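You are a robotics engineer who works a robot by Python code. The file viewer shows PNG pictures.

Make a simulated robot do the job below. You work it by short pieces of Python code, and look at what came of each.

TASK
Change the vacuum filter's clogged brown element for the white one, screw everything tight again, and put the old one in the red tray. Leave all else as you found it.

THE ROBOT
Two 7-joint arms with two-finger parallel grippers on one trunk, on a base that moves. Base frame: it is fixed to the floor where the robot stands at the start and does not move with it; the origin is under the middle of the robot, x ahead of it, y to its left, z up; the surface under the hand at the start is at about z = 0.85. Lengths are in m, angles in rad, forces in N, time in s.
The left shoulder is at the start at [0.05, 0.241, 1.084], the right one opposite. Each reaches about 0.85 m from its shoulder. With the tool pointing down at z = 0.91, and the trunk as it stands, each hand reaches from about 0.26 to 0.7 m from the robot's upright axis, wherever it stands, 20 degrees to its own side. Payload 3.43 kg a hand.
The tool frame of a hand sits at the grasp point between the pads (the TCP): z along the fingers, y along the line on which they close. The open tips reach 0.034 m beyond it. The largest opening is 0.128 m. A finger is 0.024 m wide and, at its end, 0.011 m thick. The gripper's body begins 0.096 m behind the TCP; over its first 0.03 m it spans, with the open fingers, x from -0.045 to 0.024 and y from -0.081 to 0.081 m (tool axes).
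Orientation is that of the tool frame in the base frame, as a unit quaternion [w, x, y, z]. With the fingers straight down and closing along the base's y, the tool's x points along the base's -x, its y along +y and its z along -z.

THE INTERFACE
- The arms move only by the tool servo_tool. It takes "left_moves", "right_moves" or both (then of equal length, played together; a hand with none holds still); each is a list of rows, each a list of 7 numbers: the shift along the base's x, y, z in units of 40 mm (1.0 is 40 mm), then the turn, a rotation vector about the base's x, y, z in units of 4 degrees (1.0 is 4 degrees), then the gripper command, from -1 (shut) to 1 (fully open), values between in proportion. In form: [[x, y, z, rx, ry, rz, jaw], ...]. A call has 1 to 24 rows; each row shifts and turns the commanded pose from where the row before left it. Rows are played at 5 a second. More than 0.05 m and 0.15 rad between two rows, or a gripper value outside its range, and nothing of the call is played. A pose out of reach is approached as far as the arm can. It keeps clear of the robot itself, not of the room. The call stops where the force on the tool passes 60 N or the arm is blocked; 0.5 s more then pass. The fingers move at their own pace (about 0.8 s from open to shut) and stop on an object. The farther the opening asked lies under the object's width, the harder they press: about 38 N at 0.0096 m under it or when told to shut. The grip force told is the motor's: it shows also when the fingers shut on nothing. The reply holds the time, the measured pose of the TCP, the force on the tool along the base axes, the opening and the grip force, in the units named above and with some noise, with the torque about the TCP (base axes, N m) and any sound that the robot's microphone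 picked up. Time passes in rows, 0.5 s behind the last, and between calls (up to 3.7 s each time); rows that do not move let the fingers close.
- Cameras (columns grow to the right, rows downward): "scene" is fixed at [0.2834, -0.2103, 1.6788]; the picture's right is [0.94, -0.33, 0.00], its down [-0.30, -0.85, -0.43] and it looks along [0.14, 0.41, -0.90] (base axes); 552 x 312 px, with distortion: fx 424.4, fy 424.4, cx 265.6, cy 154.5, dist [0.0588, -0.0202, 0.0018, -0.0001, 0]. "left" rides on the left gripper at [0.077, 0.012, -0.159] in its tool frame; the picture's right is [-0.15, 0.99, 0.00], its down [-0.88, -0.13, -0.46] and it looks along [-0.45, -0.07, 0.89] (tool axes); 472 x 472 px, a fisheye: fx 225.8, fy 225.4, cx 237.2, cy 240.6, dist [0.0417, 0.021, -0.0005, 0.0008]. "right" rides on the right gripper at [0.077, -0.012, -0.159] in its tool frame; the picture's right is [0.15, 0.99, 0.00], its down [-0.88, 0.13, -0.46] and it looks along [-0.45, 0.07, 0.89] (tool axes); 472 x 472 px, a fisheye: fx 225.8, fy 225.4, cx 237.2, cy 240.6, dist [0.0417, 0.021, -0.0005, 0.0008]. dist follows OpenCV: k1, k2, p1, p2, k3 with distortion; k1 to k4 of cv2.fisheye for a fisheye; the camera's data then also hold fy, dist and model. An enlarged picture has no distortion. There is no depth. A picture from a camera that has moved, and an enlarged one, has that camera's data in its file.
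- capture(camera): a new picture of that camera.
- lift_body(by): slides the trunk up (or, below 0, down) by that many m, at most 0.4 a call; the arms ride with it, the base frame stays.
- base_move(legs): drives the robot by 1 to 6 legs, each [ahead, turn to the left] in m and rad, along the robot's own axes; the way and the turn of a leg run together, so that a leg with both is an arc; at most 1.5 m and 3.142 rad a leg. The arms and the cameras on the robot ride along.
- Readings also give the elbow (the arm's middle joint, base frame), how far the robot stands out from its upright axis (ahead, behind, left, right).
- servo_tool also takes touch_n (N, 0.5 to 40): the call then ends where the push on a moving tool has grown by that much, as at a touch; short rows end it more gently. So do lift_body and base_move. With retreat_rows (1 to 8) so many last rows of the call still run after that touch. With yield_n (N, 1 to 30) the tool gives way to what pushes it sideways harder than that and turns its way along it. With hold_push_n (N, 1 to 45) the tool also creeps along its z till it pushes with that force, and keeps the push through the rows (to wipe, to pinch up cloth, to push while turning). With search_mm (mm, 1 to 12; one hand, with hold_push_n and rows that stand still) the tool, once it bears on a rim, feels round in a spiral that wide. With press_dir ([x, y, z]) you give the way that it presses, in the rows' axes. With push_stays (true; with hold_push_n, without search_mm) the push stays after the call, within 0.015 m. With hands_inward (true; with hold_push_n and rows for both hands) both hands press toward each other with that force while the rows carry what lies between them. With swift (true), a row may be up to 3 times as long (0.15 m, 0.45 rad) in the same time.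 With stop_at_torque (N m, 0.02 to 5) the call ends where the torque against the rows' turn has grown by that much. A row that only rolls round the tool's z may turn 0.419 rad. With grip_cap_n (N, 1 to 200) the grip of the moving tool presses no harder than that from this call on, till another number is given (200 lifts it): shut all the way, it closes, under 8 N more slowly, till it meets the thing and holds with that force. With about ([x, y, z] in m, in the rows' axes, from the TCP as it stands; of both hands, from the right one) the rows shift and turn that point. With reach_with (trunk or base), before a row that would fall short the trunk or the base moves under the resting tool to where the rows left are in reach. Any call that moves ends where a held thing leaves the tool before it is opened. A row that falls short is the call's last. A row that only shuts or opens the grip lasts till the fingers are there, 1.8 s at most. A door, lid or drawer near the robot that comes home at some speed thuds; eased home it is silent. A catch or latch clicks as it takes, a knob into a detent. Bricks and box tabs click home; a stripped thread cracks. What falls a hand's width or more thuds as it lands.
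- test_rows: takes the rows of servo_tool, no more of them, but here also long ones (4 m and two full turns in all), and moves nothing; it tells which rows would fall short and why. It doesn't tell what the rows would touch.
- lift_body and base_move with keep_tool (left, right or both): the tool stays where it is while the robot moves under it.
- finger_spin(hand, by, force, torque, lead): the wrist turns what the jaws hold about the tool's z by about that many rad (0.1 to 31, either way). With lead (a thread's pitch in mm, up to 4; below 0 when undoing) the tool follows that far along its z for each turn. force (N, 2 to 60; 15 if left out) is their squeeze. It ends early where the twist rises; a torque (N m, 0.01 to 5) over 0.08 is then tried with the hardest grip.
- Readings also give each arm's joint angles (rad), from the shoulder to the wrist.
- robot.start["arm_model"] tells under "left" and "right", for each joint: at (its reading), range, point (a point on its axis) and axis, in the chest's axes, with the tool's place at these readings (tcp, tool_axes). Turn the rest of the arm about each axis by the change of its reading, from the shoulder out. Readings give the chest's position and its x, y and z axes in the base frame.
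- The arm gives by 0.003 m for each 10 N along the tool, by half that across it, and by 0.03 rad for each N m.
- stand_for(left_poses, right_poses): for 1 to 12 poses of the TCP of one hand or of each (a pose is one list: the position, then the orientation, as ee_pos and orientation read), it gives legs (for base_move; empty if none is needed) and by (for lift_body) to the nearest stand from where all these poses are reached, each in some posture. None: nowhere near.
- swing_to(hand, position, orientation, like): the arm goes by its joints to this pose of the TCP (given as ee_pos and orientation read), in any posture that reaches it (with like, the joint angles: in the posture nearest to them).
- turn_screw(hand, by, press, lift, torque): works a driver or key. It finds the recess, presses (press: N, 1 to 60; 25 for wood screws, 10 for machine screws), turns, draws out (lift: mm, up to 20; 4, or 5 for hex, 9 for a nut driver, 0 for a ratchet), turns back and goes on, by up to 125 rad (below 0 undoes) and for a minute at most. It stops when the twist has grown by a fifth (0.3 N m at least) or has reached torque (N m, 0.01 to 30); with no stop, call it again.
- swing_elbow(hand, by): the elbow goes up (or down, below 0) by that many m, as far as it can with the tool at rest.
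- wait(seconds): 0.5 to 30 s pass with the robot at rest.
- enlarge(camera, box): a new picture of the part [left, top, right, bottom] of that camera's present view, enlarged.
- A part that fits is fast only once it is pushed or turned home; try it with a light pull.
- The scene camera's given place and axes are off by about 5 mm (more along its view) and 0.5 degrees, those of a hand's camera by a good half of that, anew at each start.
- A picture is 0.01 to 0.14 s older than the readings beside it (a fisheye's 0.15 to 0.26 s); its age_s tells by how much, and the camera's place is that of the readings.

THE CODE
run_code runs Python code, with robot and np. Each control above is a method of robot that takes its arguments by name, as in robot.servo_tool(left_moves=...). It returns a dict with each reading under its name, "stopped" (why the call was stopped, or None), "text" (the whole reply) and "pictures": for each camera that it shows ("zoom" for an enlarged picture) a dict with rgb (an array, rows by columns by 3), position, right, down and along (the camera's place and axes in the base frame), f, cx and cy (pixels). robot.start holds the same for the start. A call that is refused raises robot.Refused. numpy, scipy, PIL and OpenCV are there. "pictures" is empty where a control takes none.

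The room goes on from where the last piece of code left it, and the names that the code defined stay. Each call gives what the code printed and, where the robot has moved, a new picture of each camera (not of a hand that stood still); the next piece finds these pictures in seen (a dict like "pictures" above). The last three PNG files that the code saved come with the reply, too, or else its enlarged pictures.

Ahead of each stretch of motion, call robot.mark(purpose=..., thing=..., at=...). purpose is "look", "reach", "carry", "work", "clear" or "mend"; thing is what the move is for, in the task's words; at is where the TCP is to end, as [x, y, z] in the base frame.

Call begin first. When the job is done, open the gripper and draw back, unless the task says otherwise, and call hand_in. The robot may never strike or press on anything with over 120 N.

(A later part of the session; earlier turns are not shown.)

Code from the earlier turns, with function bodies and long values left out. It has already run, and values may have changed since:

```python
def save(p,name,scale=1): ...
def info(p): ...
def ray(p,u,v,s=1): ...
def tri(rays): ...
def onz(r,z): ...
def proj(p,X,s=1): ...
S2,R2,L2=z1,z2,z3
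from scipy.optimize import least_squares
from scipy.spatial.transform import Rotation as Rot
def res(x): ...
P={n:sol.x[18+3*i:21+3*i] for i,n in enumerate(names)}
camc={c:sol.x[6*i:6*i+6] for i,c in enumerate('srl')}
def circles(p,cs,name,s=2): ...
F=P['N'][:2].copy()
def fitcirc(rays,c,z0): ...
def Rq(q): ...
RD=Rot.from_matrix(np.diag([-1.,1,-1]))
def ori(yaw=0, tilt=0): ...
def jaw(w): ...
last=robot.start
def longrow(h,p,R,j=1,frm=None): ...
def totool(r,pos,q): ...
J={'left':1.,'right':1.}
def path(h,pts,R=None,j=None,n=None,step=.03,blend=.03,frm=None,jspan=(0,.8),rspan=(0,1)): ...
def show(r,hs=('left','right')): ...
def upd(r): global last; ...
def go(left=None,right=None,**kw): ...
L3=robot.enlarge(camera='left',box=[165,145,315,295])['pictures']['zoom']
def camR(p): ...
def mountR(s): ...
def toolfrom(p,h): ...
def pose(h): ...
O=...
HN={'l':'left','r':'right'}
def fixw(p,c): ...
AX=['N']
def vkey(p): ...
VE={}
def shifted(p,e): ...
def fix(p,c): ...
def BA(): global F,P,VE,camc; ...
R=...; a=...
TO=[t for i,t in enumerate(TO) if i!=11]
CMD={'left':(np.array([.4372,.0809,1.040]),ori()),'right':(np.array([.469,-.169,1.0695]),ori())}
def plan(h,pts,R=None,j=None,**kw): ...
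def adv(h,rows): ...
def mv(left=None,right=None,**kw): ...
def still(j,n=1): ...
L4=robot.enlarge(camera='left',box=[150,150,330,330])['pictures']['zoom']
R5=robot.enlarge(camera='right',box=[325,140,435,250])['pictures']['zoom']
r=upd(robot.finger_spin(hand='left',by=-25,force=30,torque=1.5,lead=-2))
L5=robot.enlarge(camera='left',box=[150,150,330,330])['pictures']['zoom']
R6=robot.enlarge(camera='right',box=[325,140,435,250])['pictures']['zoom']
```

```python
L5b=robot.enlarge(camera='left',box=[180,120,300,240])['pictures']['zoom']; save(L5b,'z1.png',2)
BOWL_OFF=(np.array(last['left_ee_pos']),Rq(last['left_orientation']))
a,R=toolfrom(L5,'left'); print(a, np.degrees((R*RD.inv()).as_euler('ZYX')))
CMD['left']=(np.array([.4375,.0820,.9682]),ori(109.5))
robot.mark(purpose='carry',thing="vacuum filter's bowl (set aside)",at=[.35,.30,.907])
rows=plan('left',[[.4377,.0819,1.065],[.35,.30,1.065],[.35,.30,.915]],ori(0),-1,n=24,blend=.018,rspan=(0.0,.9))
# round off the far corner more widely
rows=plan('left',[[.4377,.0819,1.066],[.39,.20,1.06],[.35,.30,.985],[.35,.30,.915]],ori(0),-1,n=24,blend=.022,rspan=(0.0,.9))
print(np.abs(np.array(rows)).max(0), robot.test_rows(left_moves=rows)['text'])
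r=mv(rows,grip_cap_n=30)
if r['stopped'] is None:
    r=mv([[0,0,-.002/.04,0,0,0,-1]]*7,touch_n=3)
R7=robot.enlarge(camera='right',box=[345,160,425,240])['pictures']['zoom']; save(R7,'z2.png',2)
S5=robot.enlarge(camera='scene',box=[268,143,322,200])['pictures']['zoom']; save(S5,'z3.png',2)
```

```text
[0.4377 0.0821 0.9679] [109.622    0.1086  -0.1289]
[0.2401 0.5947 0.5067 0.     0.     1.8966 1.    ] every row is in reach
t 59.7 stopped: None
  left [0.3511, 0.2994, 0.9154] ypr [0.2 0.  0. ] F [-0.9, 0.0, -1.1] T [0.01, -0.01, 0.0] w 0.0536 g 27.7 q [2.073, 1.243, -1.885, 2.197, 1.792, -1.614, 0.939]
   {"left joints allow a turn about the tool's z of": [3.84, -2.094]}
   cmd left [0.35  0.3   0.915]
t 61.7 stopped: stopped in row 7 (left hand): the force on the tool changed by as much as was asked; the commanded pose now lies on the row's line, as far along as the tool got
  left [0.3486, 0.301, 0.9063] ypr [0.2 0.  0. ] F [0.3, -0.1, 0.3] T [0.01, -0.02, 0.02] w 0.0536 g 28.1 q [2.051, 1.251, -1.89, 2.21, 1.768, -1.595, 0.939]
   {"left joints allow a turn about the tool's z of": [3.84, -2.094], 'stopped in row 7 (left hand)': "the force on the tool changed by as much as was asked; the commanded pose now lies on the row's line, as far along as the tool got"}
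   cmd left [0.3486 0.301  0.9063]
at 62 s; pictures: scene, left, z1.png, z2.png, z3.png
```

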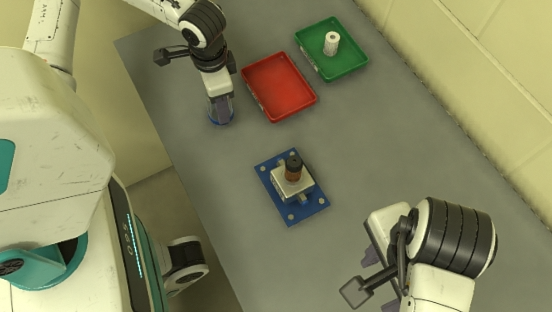

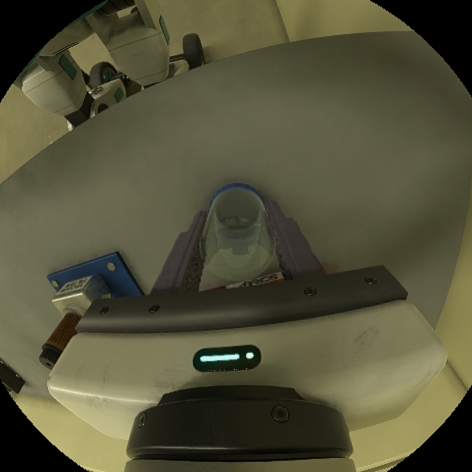

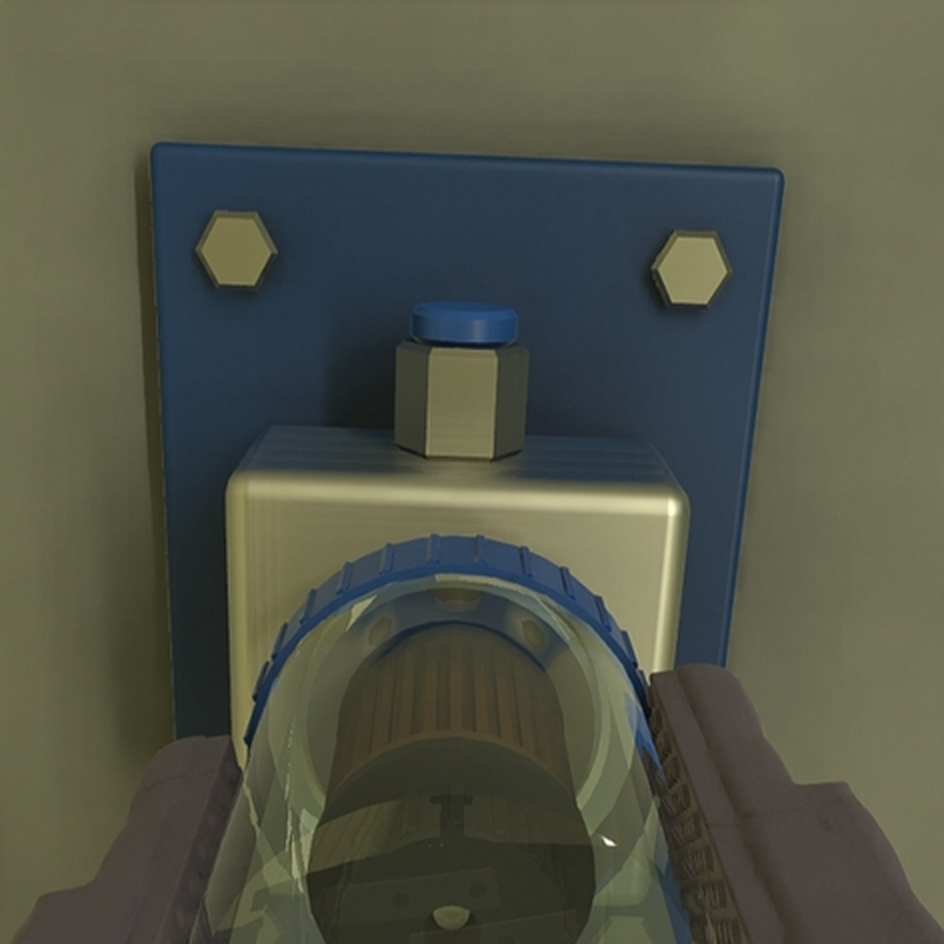

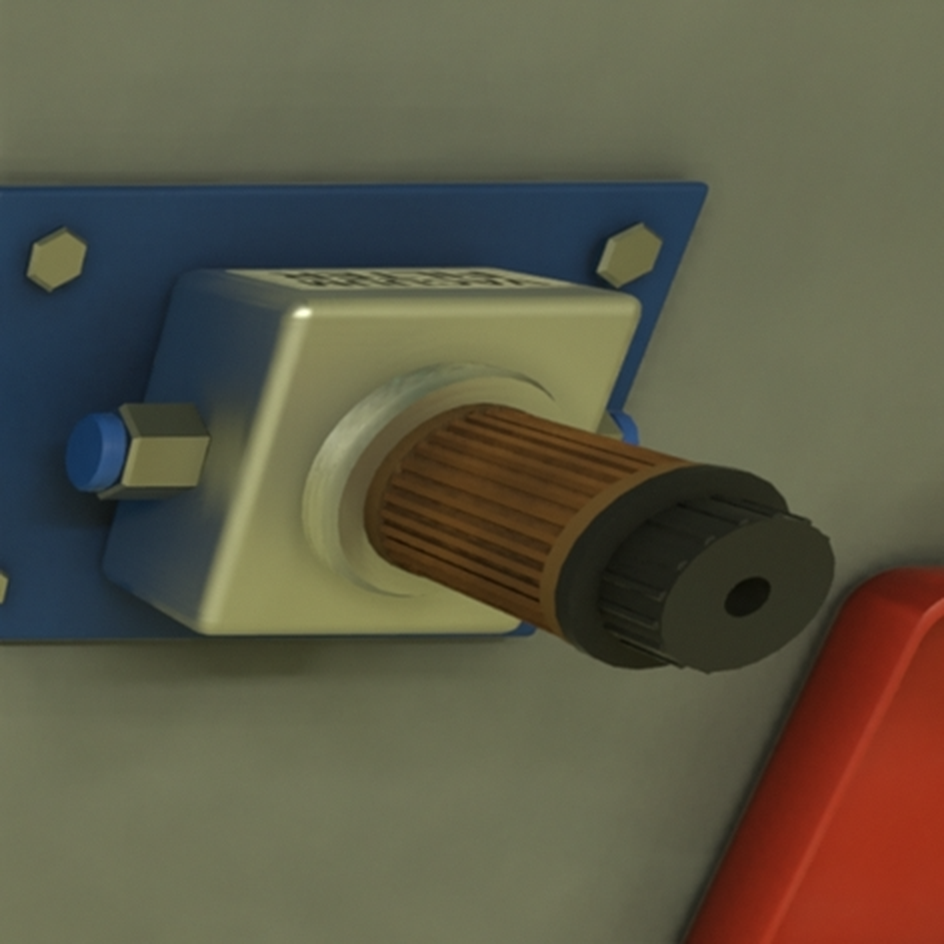

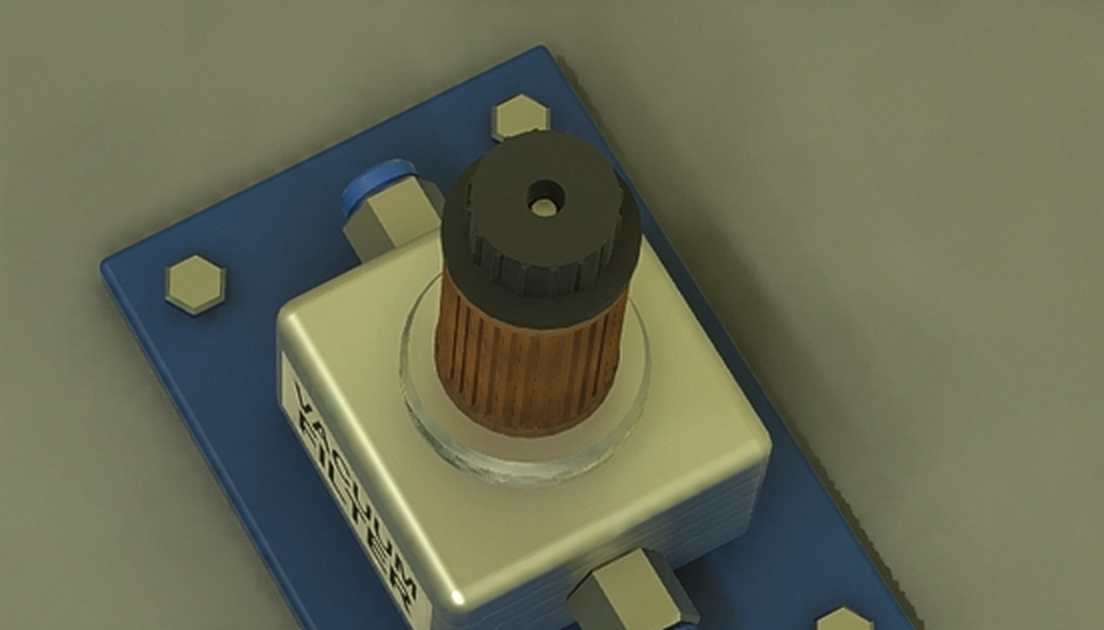

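```python
O=[o for o in O if not(o[0]=='D' and o[1]=='s')]
O+=[('D','s',S2,521,120,2),('A','l',L4,660,46,2),('B','l',L4,176,204,2),('D','l',L4,718,333,2),('N','l',L4,459,490,2),
    ('C','l',L5b,234,251,2),('B','l',L5b,693,270,2),('N','l',L5,458,465,2),('A','r',R7,632,254,2),('B','r',R7,59,260,2),('N','r',R7,747,597,2)]
BA()
S5f,R7f=fix(S5,'s'),fix(R7,'r')
print('nut top',fitcirc([ray(S5f,545,130,2),ray(S5f,540,266,2),ray(S5f,470,195,2),ray(R7f,835,565,2),ray(R7f,661,625,2),ray(R7f,710,672,2)],F,.97))
print('knurl bottom',fitcirc([ray(S5f,540,296,2),ray(S5f,480,266,2),ray(R7f,601,597,2),ray(R7f,650,522,2)],F,.96))
print('flange bottom',fitcirc([ray(S5f,540,329,2),ray(S5f,460,295,2),ray(R7f,555,595,2),ray(R7f,620,497,2)],F,.96))
print('elem bottom',fitcirc([ray(S5f,528,437,2),ray(S5f,436,355,2),ray(R7f,364,520,2),ray(R7f,480,404,2),ray(R7f,400,446,2)],F,.9))
print('neck bottom',fitcirc([ray(S5f,525,485,2),ray(S5f,400,370,2),ray(R7f,302,510,2),ray(R7f,350,412,2)],F,.9))
BOWL_PARK=np.array([.35,.30,.9062])
LB=robot.enlarge(camera='left',box=[150,150,330,330])['pictures']['zoom']
CMD['left']=(BOWL_PARK.copy(),ori())
robot.mark(purpose='clear',thing="vacuum filter's bowl",at=[.35,.31,1.0])
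r=mv(still(jaw(.08),1))
r=mv(plan('left',[[.35,.30,.975],[.35,.31,1.0]],n=6))
robot.mark(purpose='reach',thing="filter element's nut",at=[float(F[0]),float(F[1]),.999])
r=mv(None,plan('right',[[*F,1.03]],ori(0),jaw(.05),n=12))
R8=robot.enlarge(camera='right',box=[165,130,315,280])['pictures']['zoom']; save(R8,'z1.png',2)
```

```text
cost 24.704042443364894 250
[[ 0.0014 -0.0035 -0.0022 -0.0023 -0.0076  0.0035]
 [ 0.0039 -0.0003  0.0038 -0.0005 -0.0017  0.0014]
 [-0.0013  0.002  -0.0037 -0.0024  0.002   0.0035]] [0.0115 0.0004 0.0341]
A [0.3926 0.1354 0.8596] [0.0006 0.0006 0.0015]
B [0.4109 0.017  0.8596] [0.0006 0.0005 0.0015]
C [0.482  0.028  0.8596] [0.0006 0.0005 0.0015]
D [0.4638 0.1462 0.8596] [0.0006 0.0006 0.0015]
N [0.4374 0.0817 0.9762] [0.0005 0.0005 0.0012]
PA [0.3775 0.1477 0.8537] [0.0006 0.0006 0.0015]
W [0.6507 0.3781 0.9036] [0.0015 0.002  0.0024]
F [0.4373 0.0817]
[0.6 0.7 1.1 0.8 0.8 0.4 1.1 0.6 0.2 0.4 0.4 1.5 1.  1.  0.  0.  0.4 0.4
 0.6 0.5 0.3 0.5 0.9 0.6 0.9 1.2 0.5 0.9 0.2 0.4 0.7 0.6 0.4 0.5 0.6 1.2
 1.  0.4 0.8 0.1 0.7 0.6 0.1 0.4 0.3 0.2 1.  0.2 0.4 0.3 0.2 0.6 0.3 0.
 0.6 0.4 0.1 1.  0.4]
[0.2908 0.2551 1.2694] [-0.0001 -0.0005  0.0003 -0.0016 -0.0013 -0.0009]
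[0.3598 0.0934 1.1166] [ 0.001  -0.0001  0.      0.0009 -0.0044 -0.0005]
[0.3617 0.0921 1.1993] [-0.0008  0.0008  0.0002  0.0036  0.003   0.0005]
[ 0.391  -0.1803  1.2286] [ 0.0002  0.0003 -0.0002  0.0001 -0.0015  0.0006]
[ 0.3919 -0.1798  1.2293] [-0.0001 -0.0002 -0.0002 -0.0011  0.0005 -0.0011]
[ 0.4211 -0.1141  1.2936] [-0.     -0.0001  0.0002 -0.001   0.0005  0.0006]
[0.4517 0.0059 1.1269] [-0.0003 -0.0003 -0.0004 -0.0017  0.0007  0.0003]
nut top (array([0.9762, 0.0125]), array([-0.2,  0.1,  0.1,  0.1, -0.1,  0.1]))
knurl bottom (array([0.9648, 0.013 ]), array([-0.,  0.,  0., -0.]))
flange bottom (array([0.9616, 0.0178]), array([-0.2,  0.2,  0.1, -0. ]))
elem bottom (array([0.9109, 0.0164]), array([ 0.3, -0.2,  0.4, -0.1, -0.4]))
neck bottom (array([0.9011, 0.0222]), array([-0.3,  0.1,  0.2, -0. ]))
t 62.2 stopped: None
  left [0.3486, 0.301, 0.9063] ypr [0.2 0.  0. ] F [-0.1, 0.0, -0.2] T [0.01, -0.03, 0.01] w 0.0797 g 0.2 q [2.051, 1.251, -1.89, 2.21, 1.768, -1.595, 0.939]
   {'left_mean force': [0.24, 0.34, -0.05], 'right_mean force': [0.14, 0.0, -0.24], "left joints allow a turn about the tool's z of": [3.84, -2.094]}
   cmd left [0.35   0.3    0.9062]
t 63.9 stopped: None
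  left [0.3498, 0.3097, 1.0006] ypr [0.2 0.  0. ] F [0.1, 0.8, 0.2] T [0.0, 0.02, 0.01] w 0.0797 g 0.1 q [2.187, 1.213, -1.733, 2.082, 1.965, -1.826, 0.906]
   {"left joints allow a turn about the tool's z of": [3.84, -2.094]}
   cmd left [0.35 0.31 1.  ]
t 66.8 stopped: None
  right [0.4371, 0.0826, 1.0299] ypr [ 0.   0.  -0.1] F [0.4, 0.0, -0.5] T [0.01, -0.01, 0.0] w 0.0521 g 0.1 q [2.084, -0.099, -1.679, 1.127, -1.044, 1.655, -1.922]
   {"right joints allow a turn about the tool's z of": [3.491, -1.047]}
   cmd right [0.4373 0.0817 1.03  ]
at 67 s; pictures: scene, right, left, z1.png
```

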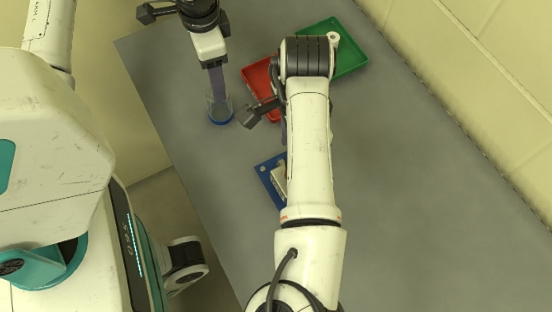

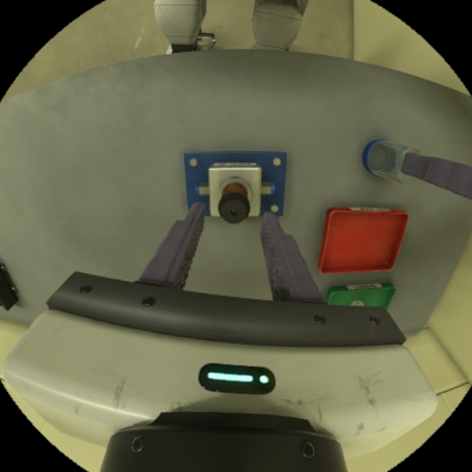

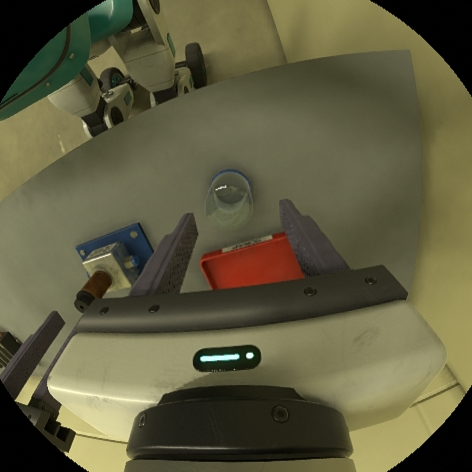

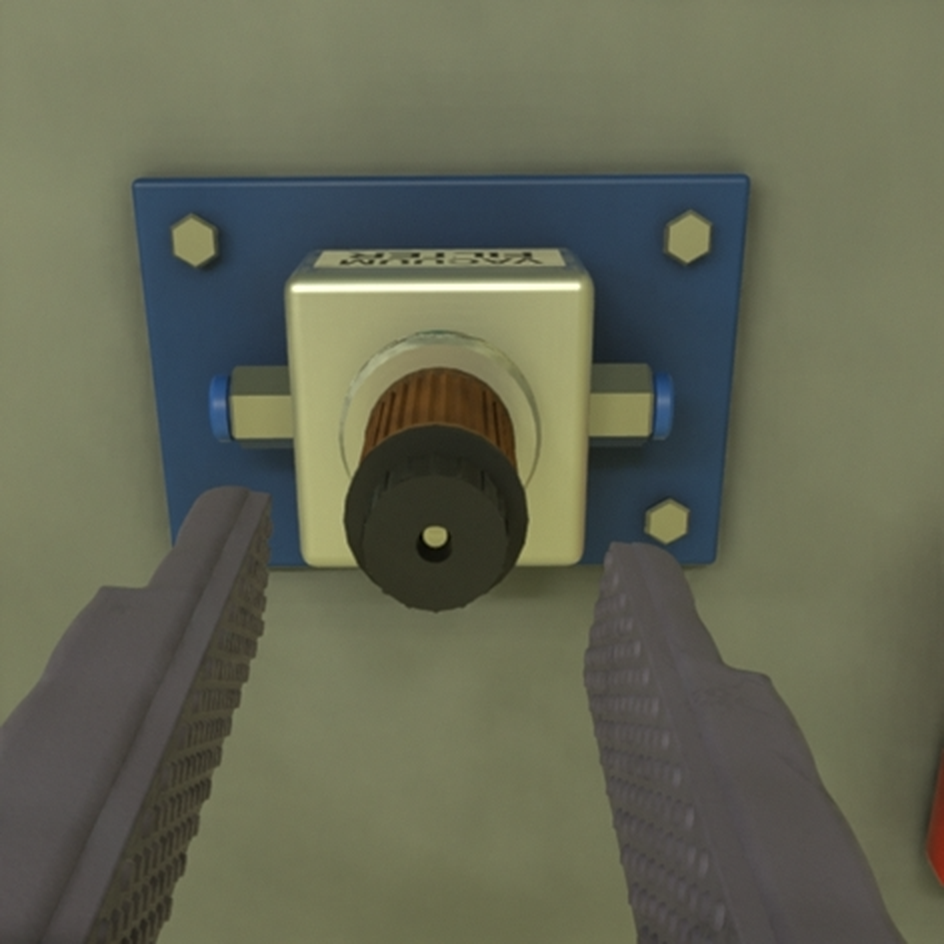

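```python
O+=[('A','r',R8,688,237,2),('B','r',R8,194,241,2),('D','r',R8,668,523,2),('N','r',R8,434,544,2)]
TO+=[('r',R8,270,495,2,1,-1,.052),('r',R8,610,542,2,1,1,.052)]
BA()
def truetool(p,h): return toolfrom(shifted(p,VE[vkey(p)]),h)
a,R=truetool(R8,'right'); print(a,np.degrees((R*RD.inv()).as_rotvec()),'tips',a+R.apply([0,0,.034]))
for p in (L3,L4,L5):
    a,R=truetool(p,'left'); print(a,'tips',a+R.apply([0,0,.034]))
```

```text
cost 28.334747859311744 274
[[ 0.0011 -0.0035 -0.0022 -0.0023 -0.0074  0.0034]
 [ 0.0041  0.0001  0.0038  0.0013 -0.0023  0.0012]
 [-0.0012  0.0019 -0.0039 -0.0029  0.0019  0.0034]] [0.0115 0.0005 0.0342]
A [0.3925 0.1355 0.8595] [0.0006 0.0006 0.0014]
B [0.4107 0.0171 0.8596] [0.0005 0.0005 0.0014]
C [0.4819 0.0281 0.8595] [0.0006 0.0005 0.0014]
D [0.4638 0.1464 0.8596] [0.0006 0.0006 0.0014]
N [0.4372 0.0818 0.9761] [0.0005 0.0004 0.0012]
PA [0.3773 0.1478 0.8537] [0.0006 0.0006 0.0015]
W [0.6508 0.3785 0.9032] [0.0015 0.002  0.0024]
F [0.4372 0.0818]
[0.6 0.7 1.1 0.7 0.8 0.5 1.2 0.7 0.2 0.5 0.1 1.6 1.  1.  0.  0.  0.4 0.4
 0.7 0.5 0.3 0.5 0.9 0.5 0.9 1.2 0.5 0.9 0.  0.4 0.6 0.5 0.4 0.5 0.7 1.1
 1.1 0.4 0.9 0.1 0.7 0.7 0.1 0.6 0.2 0.5 0.5 0.2 1.1 0.7 1.  0.2 0.4 0.3
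 0.4 0.8 0.3 0.1 0.5 0.4 0.1 0.7 0.5 1.1 0.3]
[0.2908 0.2551 1.2694] [-0.0001 -0.0004  0.0003 -0.0015 -0.0008 -0.0006]
[0.3598 0.0711 1.1894] [ 0.0006 -0.0001  0.0003 -0.0023  0.0025 -0.0002]
[0.3598 0.0934 1.1166] [ 0.0008 -0.     -0.0001  0.001  -0.0046 -0.0005]
[0.3617 0.0921 1.1993] [-0.0008  0.0009  0.0002  0.0039  0.0033  0.0005]
[ 0.391  -0.1803  1.2286] [ 0.0003  0.0003 -0.0002  0.0003 -0.002   0.0008]
[ 0.3919 -0.1798  1.2293] [-0.0002 -0.0002 -0.0003 -0.0008 -0.0003 -0.0008]
[ 0.4211 -0.1141  1.2936] [-0.0002 -0.0002  0.0002 -0.0003 -0.0007  0.0007]
[0.4517 0.0059 1.1269] [-0.0004 -0.0002 -0.0004 -0.0014  0.0008  0.0004]
[0.437  0.0821 1.0307] [-0.241   0.0523 -0.12  ] tips [0.437  0.082  0.9967]
[0.4368 0.0813 1.0401] tips [0.4366 0.0813 1.0061]
[0.4377 0.0818 0.9577] tips [0.4378 0.0819 0.9237]
[0.4371 0.0817 0.9674] tips [0.4371 0.0816 0.9334]
at 67 s; pictures: none, as the robot has not moved
```

```python
r=mv(None,plan('right',[[.4375,.0816,.9998]],j=jaw(.04),n=4))
r=mv(None,still(-1,2),grip_cap_n=200)
R9=robot.enlarge(camera='right',box=[185,170,285,270])['pictures']['zoom']; save(R9,'z1.png',2)
L6=robot.enlarge(camera='left',box=[50,240,140,330])['pictures']['zoom']; save(L6,'z2.png',2)
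```

```text
t 67.9 stopped: None
  right [0.4366, 0.0839, 0.999] ypr [ 0.   0.  -0.1] F [0.2, -1.1, -0.7] T [-0.01, 0.0, 0.01] w 0.0402 g 0.0 q [2.053, -0.089, -1.724, 1.185, -1.056, 1.585, -1.902]
   {"right joints allow a turn about the tool's z of": [3.316, -1.047]}
   cmd right [0.4375 0.0816 0.9998]
t 68.9 stopped: None
  right [0.4374, 0.0822, 0.9996] ypr [ 0.  -0.1 -0.1] F [0.0, -1.3, -0.3] T [-0.02, 0.02, 0.01] w 0.0235 g 37.6 q [2.053, -0.089, -1.724, 1.187, -1.056, 1.585, -1.901]
   {'left_mean force': [0.1, -0.31, -0.02], 'right_mean force': [-0.21, -0.59, 0.03], "right joints allow a turn about the tool's z of": [3.316, -1.047]}
   cmd right [0.4375 0.0816 0.9998]
at 69 s; pictures: scene, right, z1.png, z2.png
```

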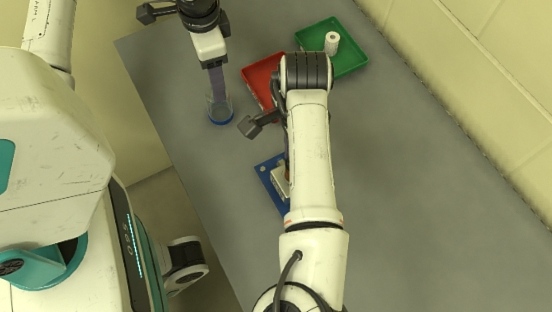

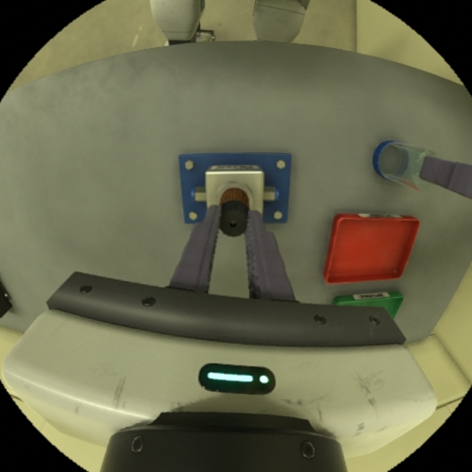

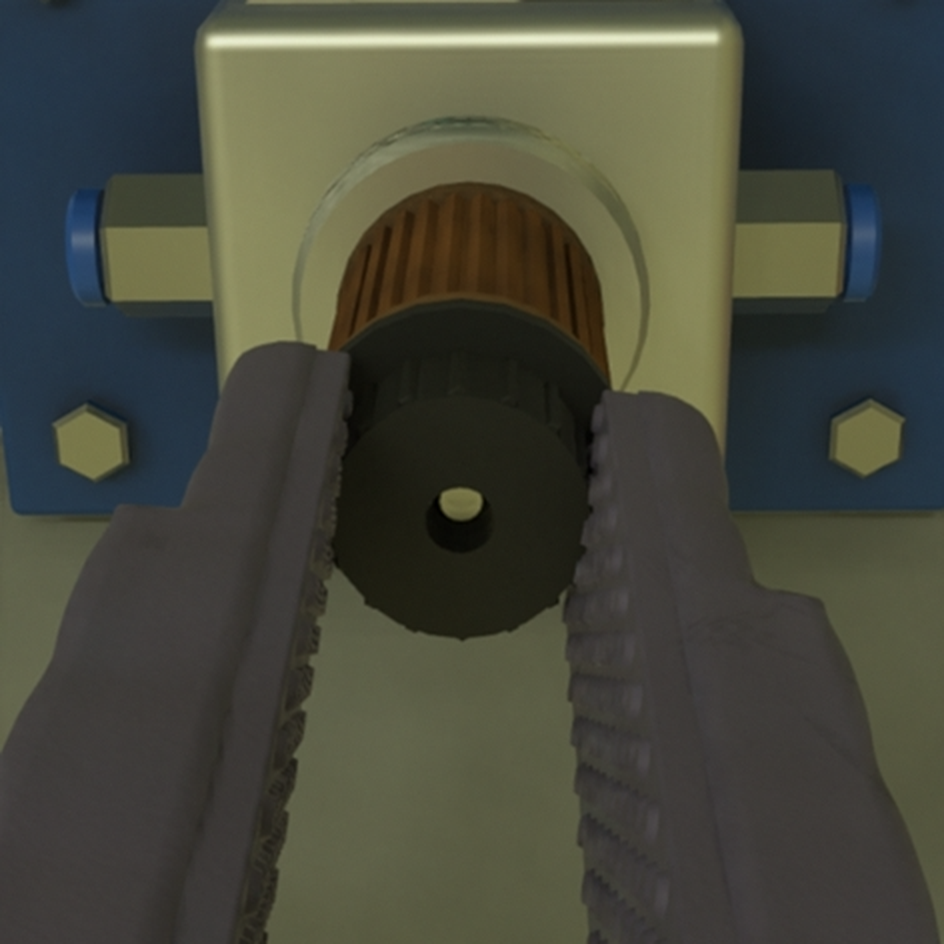

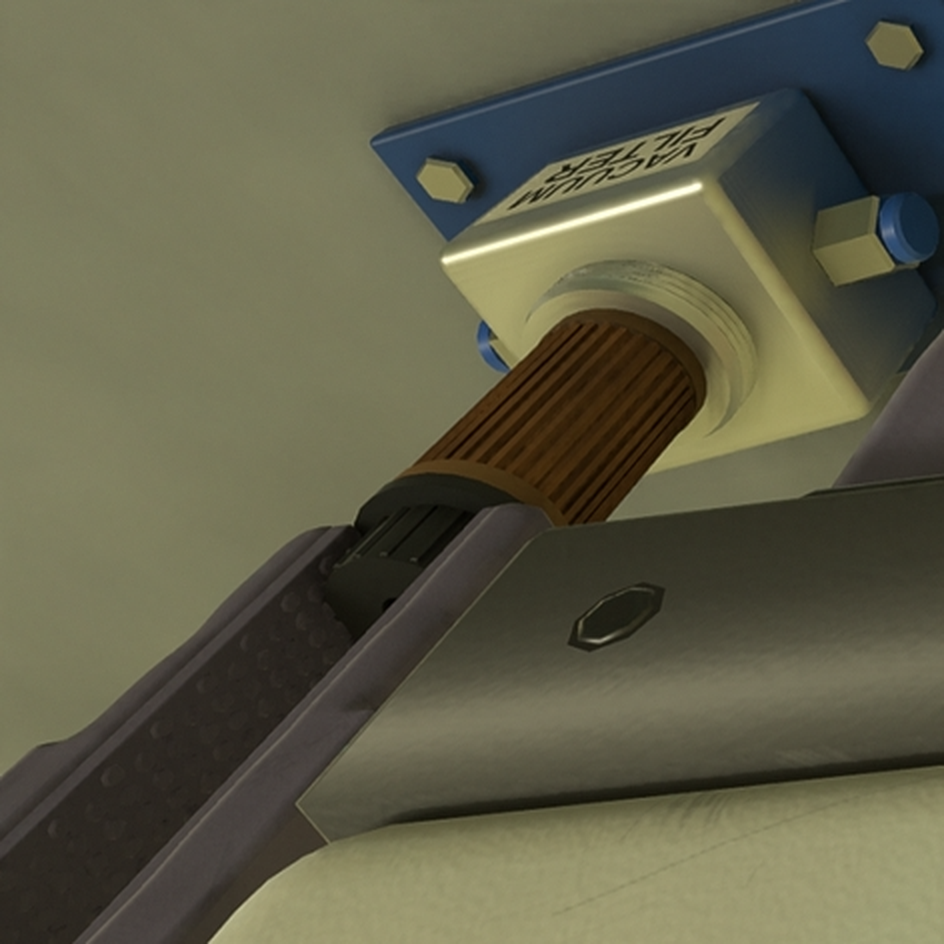

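```python
robot.mark(purpose='work',thing="filter element's nut (unscrew)",at=[.4375,.0816,1.008])
r=upd(robot.finger_spin(hand='right',by=-12.5,force=20,torque=0.6,lead=-1.5)); print(r['text'])
R10=robot.enlarge(camera='right',box=[185,170,285,270])['pictures']['zoom']; save(R10,'z1.png',2)
L7=robot.enlarge(camera='left',box=[50,240,140,330])['pictures']['zoom']; save(L7,'z2.png',2)
```

```text
clock: 100.2
left_ee_pos: [0.3497, 0.3097, 1.0002]
left_orientation: [0.0, -0.002, 1.0, 0.0]
left_contact_force: [0.3, -0.5, -0.4]
left_mean force: [0.04, -0.04, 0.21]
left_wrist_torque: [-0.01, 0.0, 0.0]
left_grip_width: 0.0797
left_gripper_force: 0.0
left_joint angles: [2.187, 1.213, -1.735, 2.086, 1.963, -1.824, 0.908]
left_elbow: [0.1549, 0.5266, 1.1551]
right_ee_pos: [0.4384, 0.0815, 1.0056]
right_orientation: [0.0, 0.031, 1.0, 0.002]
right_contact_force: [-0.4, -0.4, -0.8]
right_mean force: [-0.52, -0.2, -3.67]
right_wrist_torque: [0.01, 0.03, 0.03]
right_grip_width: 0.0379
right_gripper_force: 0.0
right_joint angles: [1.848, -0.084, -1.414, 1.185, -1.356, 1.789, -1.768]
right_elbow: [0.3461, -0.1966, 1.1707]
trunk travel left (down, up): [-0.255, 0.146]
robot x, y, heading: [0.0013, 0.0015, -0.004]
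stands out: [0.484, 0.28, 0.589, 0.296]
chest position: [0.0002, -0.0003, 1.0835]
chest axes: [[1.0, 0.0, 0.0], [0.0, 1.0, 0.0], [0.0, 0.0, 1.0]]
fingers rolled: -12.497
strokes: 5
at 100 s; pictures: scene, right, z1.png, z2.png
```

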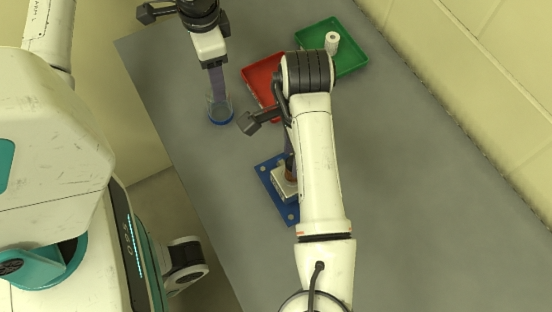

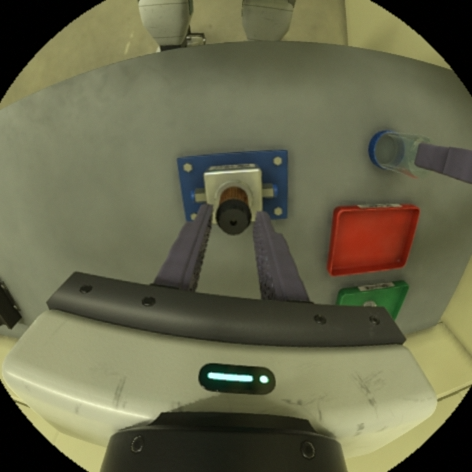

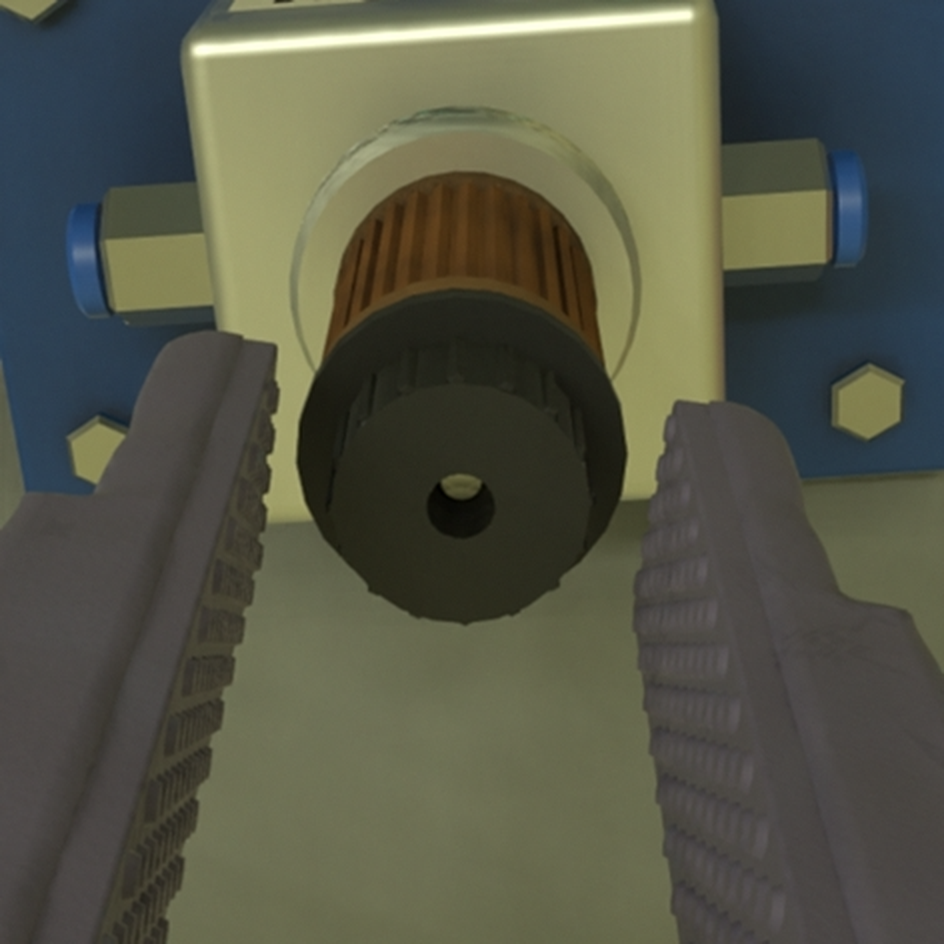

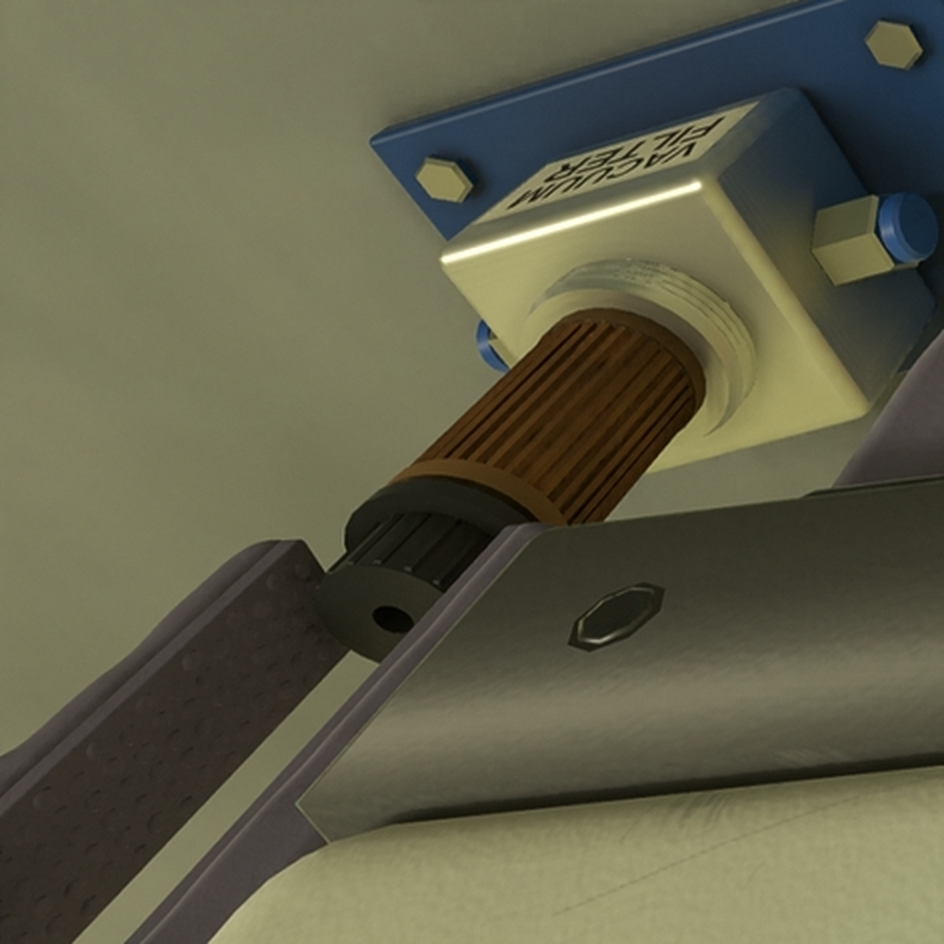

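```python
def axz(r,c):
    o,d=r; t=np.dot(np.array(c)-o[:2],d[:2])/np.dot(d[:2],d[:2]); return o+t*d
def pnp(p,c,pts):
    # correct one view's pose from known points
    def r_(e):
        q=fixw(shifted(p,e),camc[c]); r=list(e[:3]/.0008)+list(e[3:]/.003)
        for n,u,v,s in pts:
            o,d=ray(q,u,v,s); w=P[n]-o; r+=list((w/np.linalg.norm(w)-d)/.0006)
        return r
    VE[vkey(p)]=least_squares(r_,np.zeros(6),x_scale=.001).x; return fix(p,c)
q=pnp(L7,'l',[('A',894,46,2),('B',442,181,2)]); print(axz(ray(q,392,619,2),F))
print(fitcirc([ray(q,380,566,2),ray(q,316,598,2),ray(q,430,585,2),ray(q,360,654,2)],F,.97))
q=pnp(L6,'l',[('A',894,46,2),('B',442,181,2)]); print(fitcirc([ray(q,385,557,2),ray(q,328,588,2),ray(q,420,566,2)],F,.97))
def intool(p,h,u,v,s):
    a,R=toolfrom(p,h); o,d=ray(fixw(p,camc[h[0]]),u,v,s); return R.inv().apply(o-a),R.inv().apply(d)
print(axz(intool(R9,'right',459,520,2),[0,0]),axz(intool(R10,'right',461,506,2),[0,0]))
print(toolfrom(R9,'right')[0],toolfrom(R10,'right')[0])
```

```text
[0.4372 0.0818 0.9779]
(array([0.9778, 0.0123]), array([ 0.2, -0.1, -0.1,  0. ]))
(array([0.9755, 0.0119]), array([ 0.1, -0. , -0.1]))
[-0.     -0.0001  0.0245] [0.     0.0001 0.028 ]
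[0.4371 0.0829 1.0012] [0.4373 0.0823 1.0061]
at 100 s; pictures: none, as the robot has not moved
```

```python
J['right']=jaw(.038)
r=go(None,[[0,0,-.0018/.04,0,0,0,jaw(.035)],[0,0,-.0018/.04,0,0,0,jaw(.032)]])
r=upd(robot.finger_spin(hand='right',by=-31,force=20,torque=0.6,lead=-1.0)); print(r['text'])
R11=robot.enlarge(camera='right',box=[185,170,285,270])['pictures']['zoom']; save(R11,'z1.png',2)
L8=robot.enlarge(camera='left',box=[50,240,140,330])['pictures']['zoom']; save(L8,'z2.png',2)
```

```text
t 101.0 stopped: None
  right [0.4373, 0.0814, 1.001] ypr [-3.6  0.   0.2] F [-0.2, -0.3, -0.2] T [0.0, 0.01, -0.03] w 0.0317 g 0.2 q [1.841, -0.082, -1.417, 1.19, -1.36, 1.784, -1.765]
   {"right joints allow a turn about the tool's z of": [5.061, -1.222]}
clock: 138.6
left_ee_pos: [0.3496, 0.3097, 1.0001]
left_orientation: [0.0, -0.002, 1.0, 0.0]
left_contact_force: [0.1, -0.4, 0.4]
left_wrist_torque: [-0.02, 0.02, 0.02]
left_grip_width: 0.0797
left_gripper_force: 0.1
left_joint angles: [2.183, 1.215, -1.737, 2.087, 1.962, -1.822, 0.908]
left_elbow: [0.1565, 0.5246, 1.1565]
right_ee_pos: [0.4376, 0.0827, 1.0088]
right_orientation: [-0.005, -0.398, 0.917, -0.002]
right_contact_force: [-0.7, -0.6, 0.2]
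right_wrist_torque: [-0.03, -0.02, 0.02]
right_grip_width: 0.0225
right_gripper_force: 16.6
right_joint angles: [1.852, -0.099, -1.41, 1.159, -1.356, 1.81, -2.651]
right_elbow: [0.3415, -0.195, 1.1706]
trunk travel left (down, up): [-0.256, 0.145]
robot x, y, heading: [0.0013, 0.0015, -0.004]
stands out: [0.502, 0.28, 0.589, 0.297]
chest position: [0.0001, -0.0001, 1.0852]
chest axes: [[1.0, 0.0, 0.0], [0.0, 1.0, 0.0], [0.0, 0.0, 1.0]]
fingers rolled: -15.01
strokes: 5
stopped: it has come off its thread and is still held
at 139 s; pictures: scene, right, z1.png, z2.png
```

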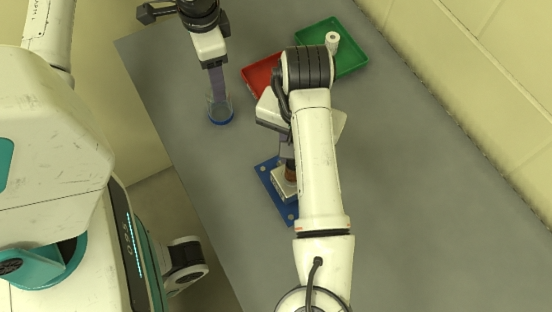

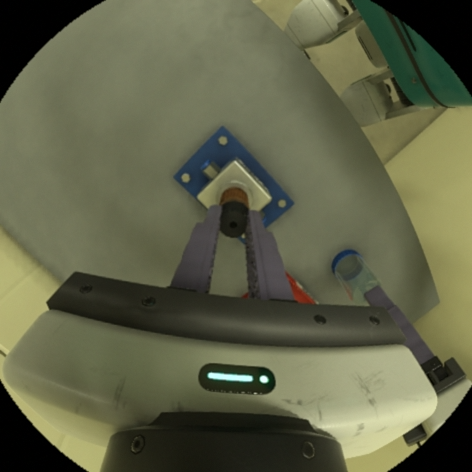

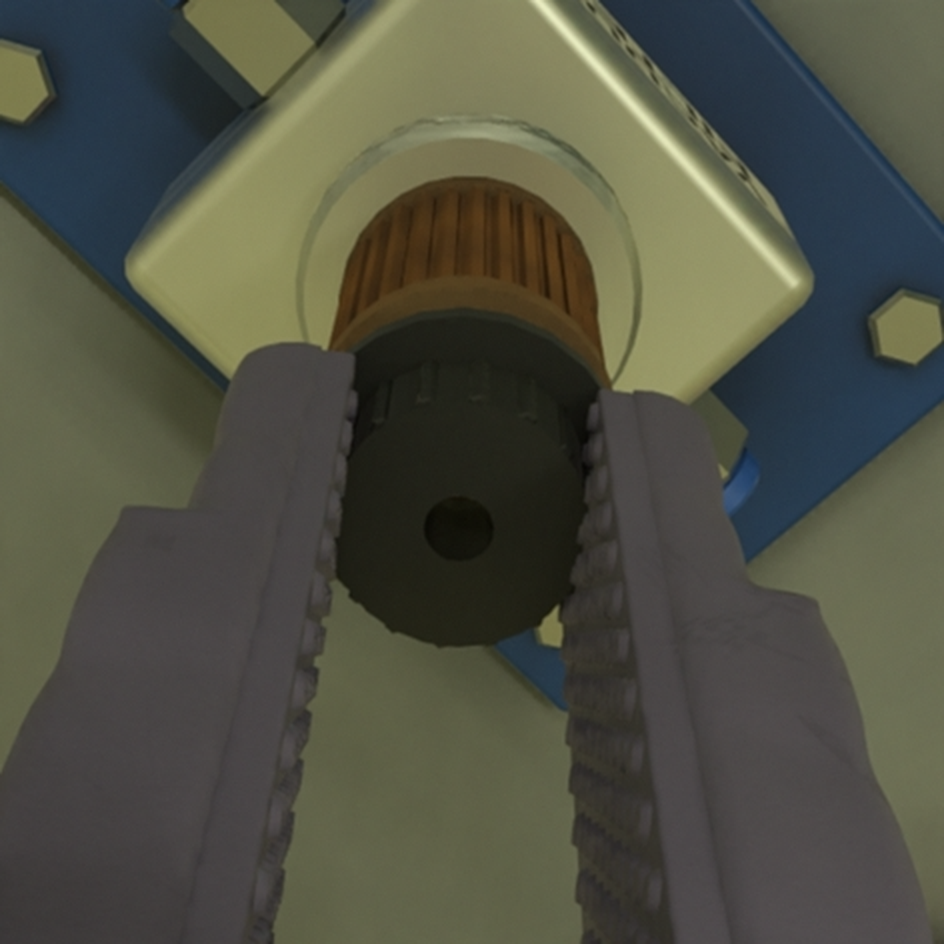

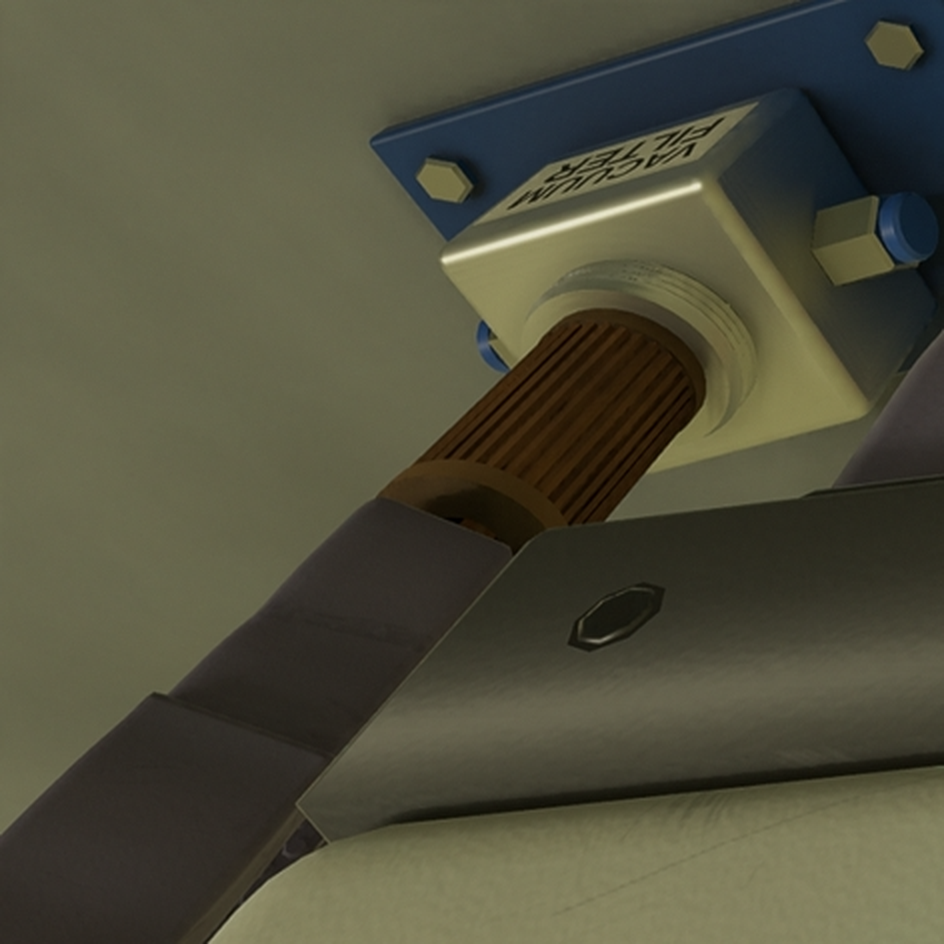

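```python
print(axz(intool(R11,'right',459,528,2),[0,0]),toolfrom(R11,'right')[0])
R11b=robot.enlarge(camera='right',box=[165,115,305,255])['pictures']['zoom']; save(R11b,'z3.png',2)
CMD['right']=(np.array([.4375,.0818,1.0085]),ori(47))
J['right']=-1
robot.mark(purpose='carry',thing="filter element's nut (hold aside)",at=[.47,-.16,1.0])
r=mv(None,plan('right',[[.4375,.0818,1.04],[.47,-.16,1.0]],ori(0),-1,n=13,blend=.02,rspan=(.05,1)),grip_cap_n=20)
robot.mark(purpose='reach',thing="clogged brown element",at=[float(F[0]),float(F[1]),.962])
r=mv(plan('left',[[.42,.13,1.03],[*F,1.03],[*F,.962]],ori(0),jaw(.06),n=15,blend=.025))
r=mv(still(-1,2),grip_cap_n=12)
L9=robot.enlarge(camera='left',box=[160,140,320,300])['pictures']['zoom']; save(L9,'z1.png',2)
```

```text
[-0.     -0.      0.0226] [0.4367 0.0835 1.0094]
t 141.4 stopped: None
  right [0.4694, -0.1582, 1.0004] ypr [-0.1  0.9 -0.1] F [-0.9, 0.8, 0.4] T [0.01, 0.03, -0.04] w 0.0225 g 17.1 q [1.888, 0.59, -1.538, 1.581, -1.288, 1.785, -2.112]
   {"right joints allow a turn about the tool's z of": [5.411, -0.873]}
   cmd right [ 0.47 -0.16  1.  ]
t 144.7 stopped: None
  left [0.436, 0.0819, 0.9624] ypr [ 0.3 -0.   0.1] F [0.1, -0.2, -0.1] T [-0.03, 0.0, 0.01] w 0.0596 g 0.0 q [1.993, 0.442, -1.745, 1.698, 1.948, -1.541, 1.222]
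   {"left joints allow a turn about the tool's z of": [4.189, -2.269]}
   cmd left [0.4372 0.0818 0.962 ]
t 147.5 stopped: None
  left [0.4362, 0.0822, 0.9618] ypr [ 0.2 -0.   0.2] F [-0.2, 0.6, 0.4] T [0.01, 0.01, -0.01] w 0.0321 g 10.5 q [1.993, 0.44, -1.745, 1.695, 1.948, -1.543, 1.22]
   {'left_mean force': [0.1, 0.19, 0.07], 'right_mean force': [0.12, -0.02, -0.04], "left joints allow a turn about the tool's z of": [4.189, -2.269]}
   cmd left [0.4372 0.0818 0.962 ]
at 148 s; pictures: scene, right, left, z3.png, z1.png
```

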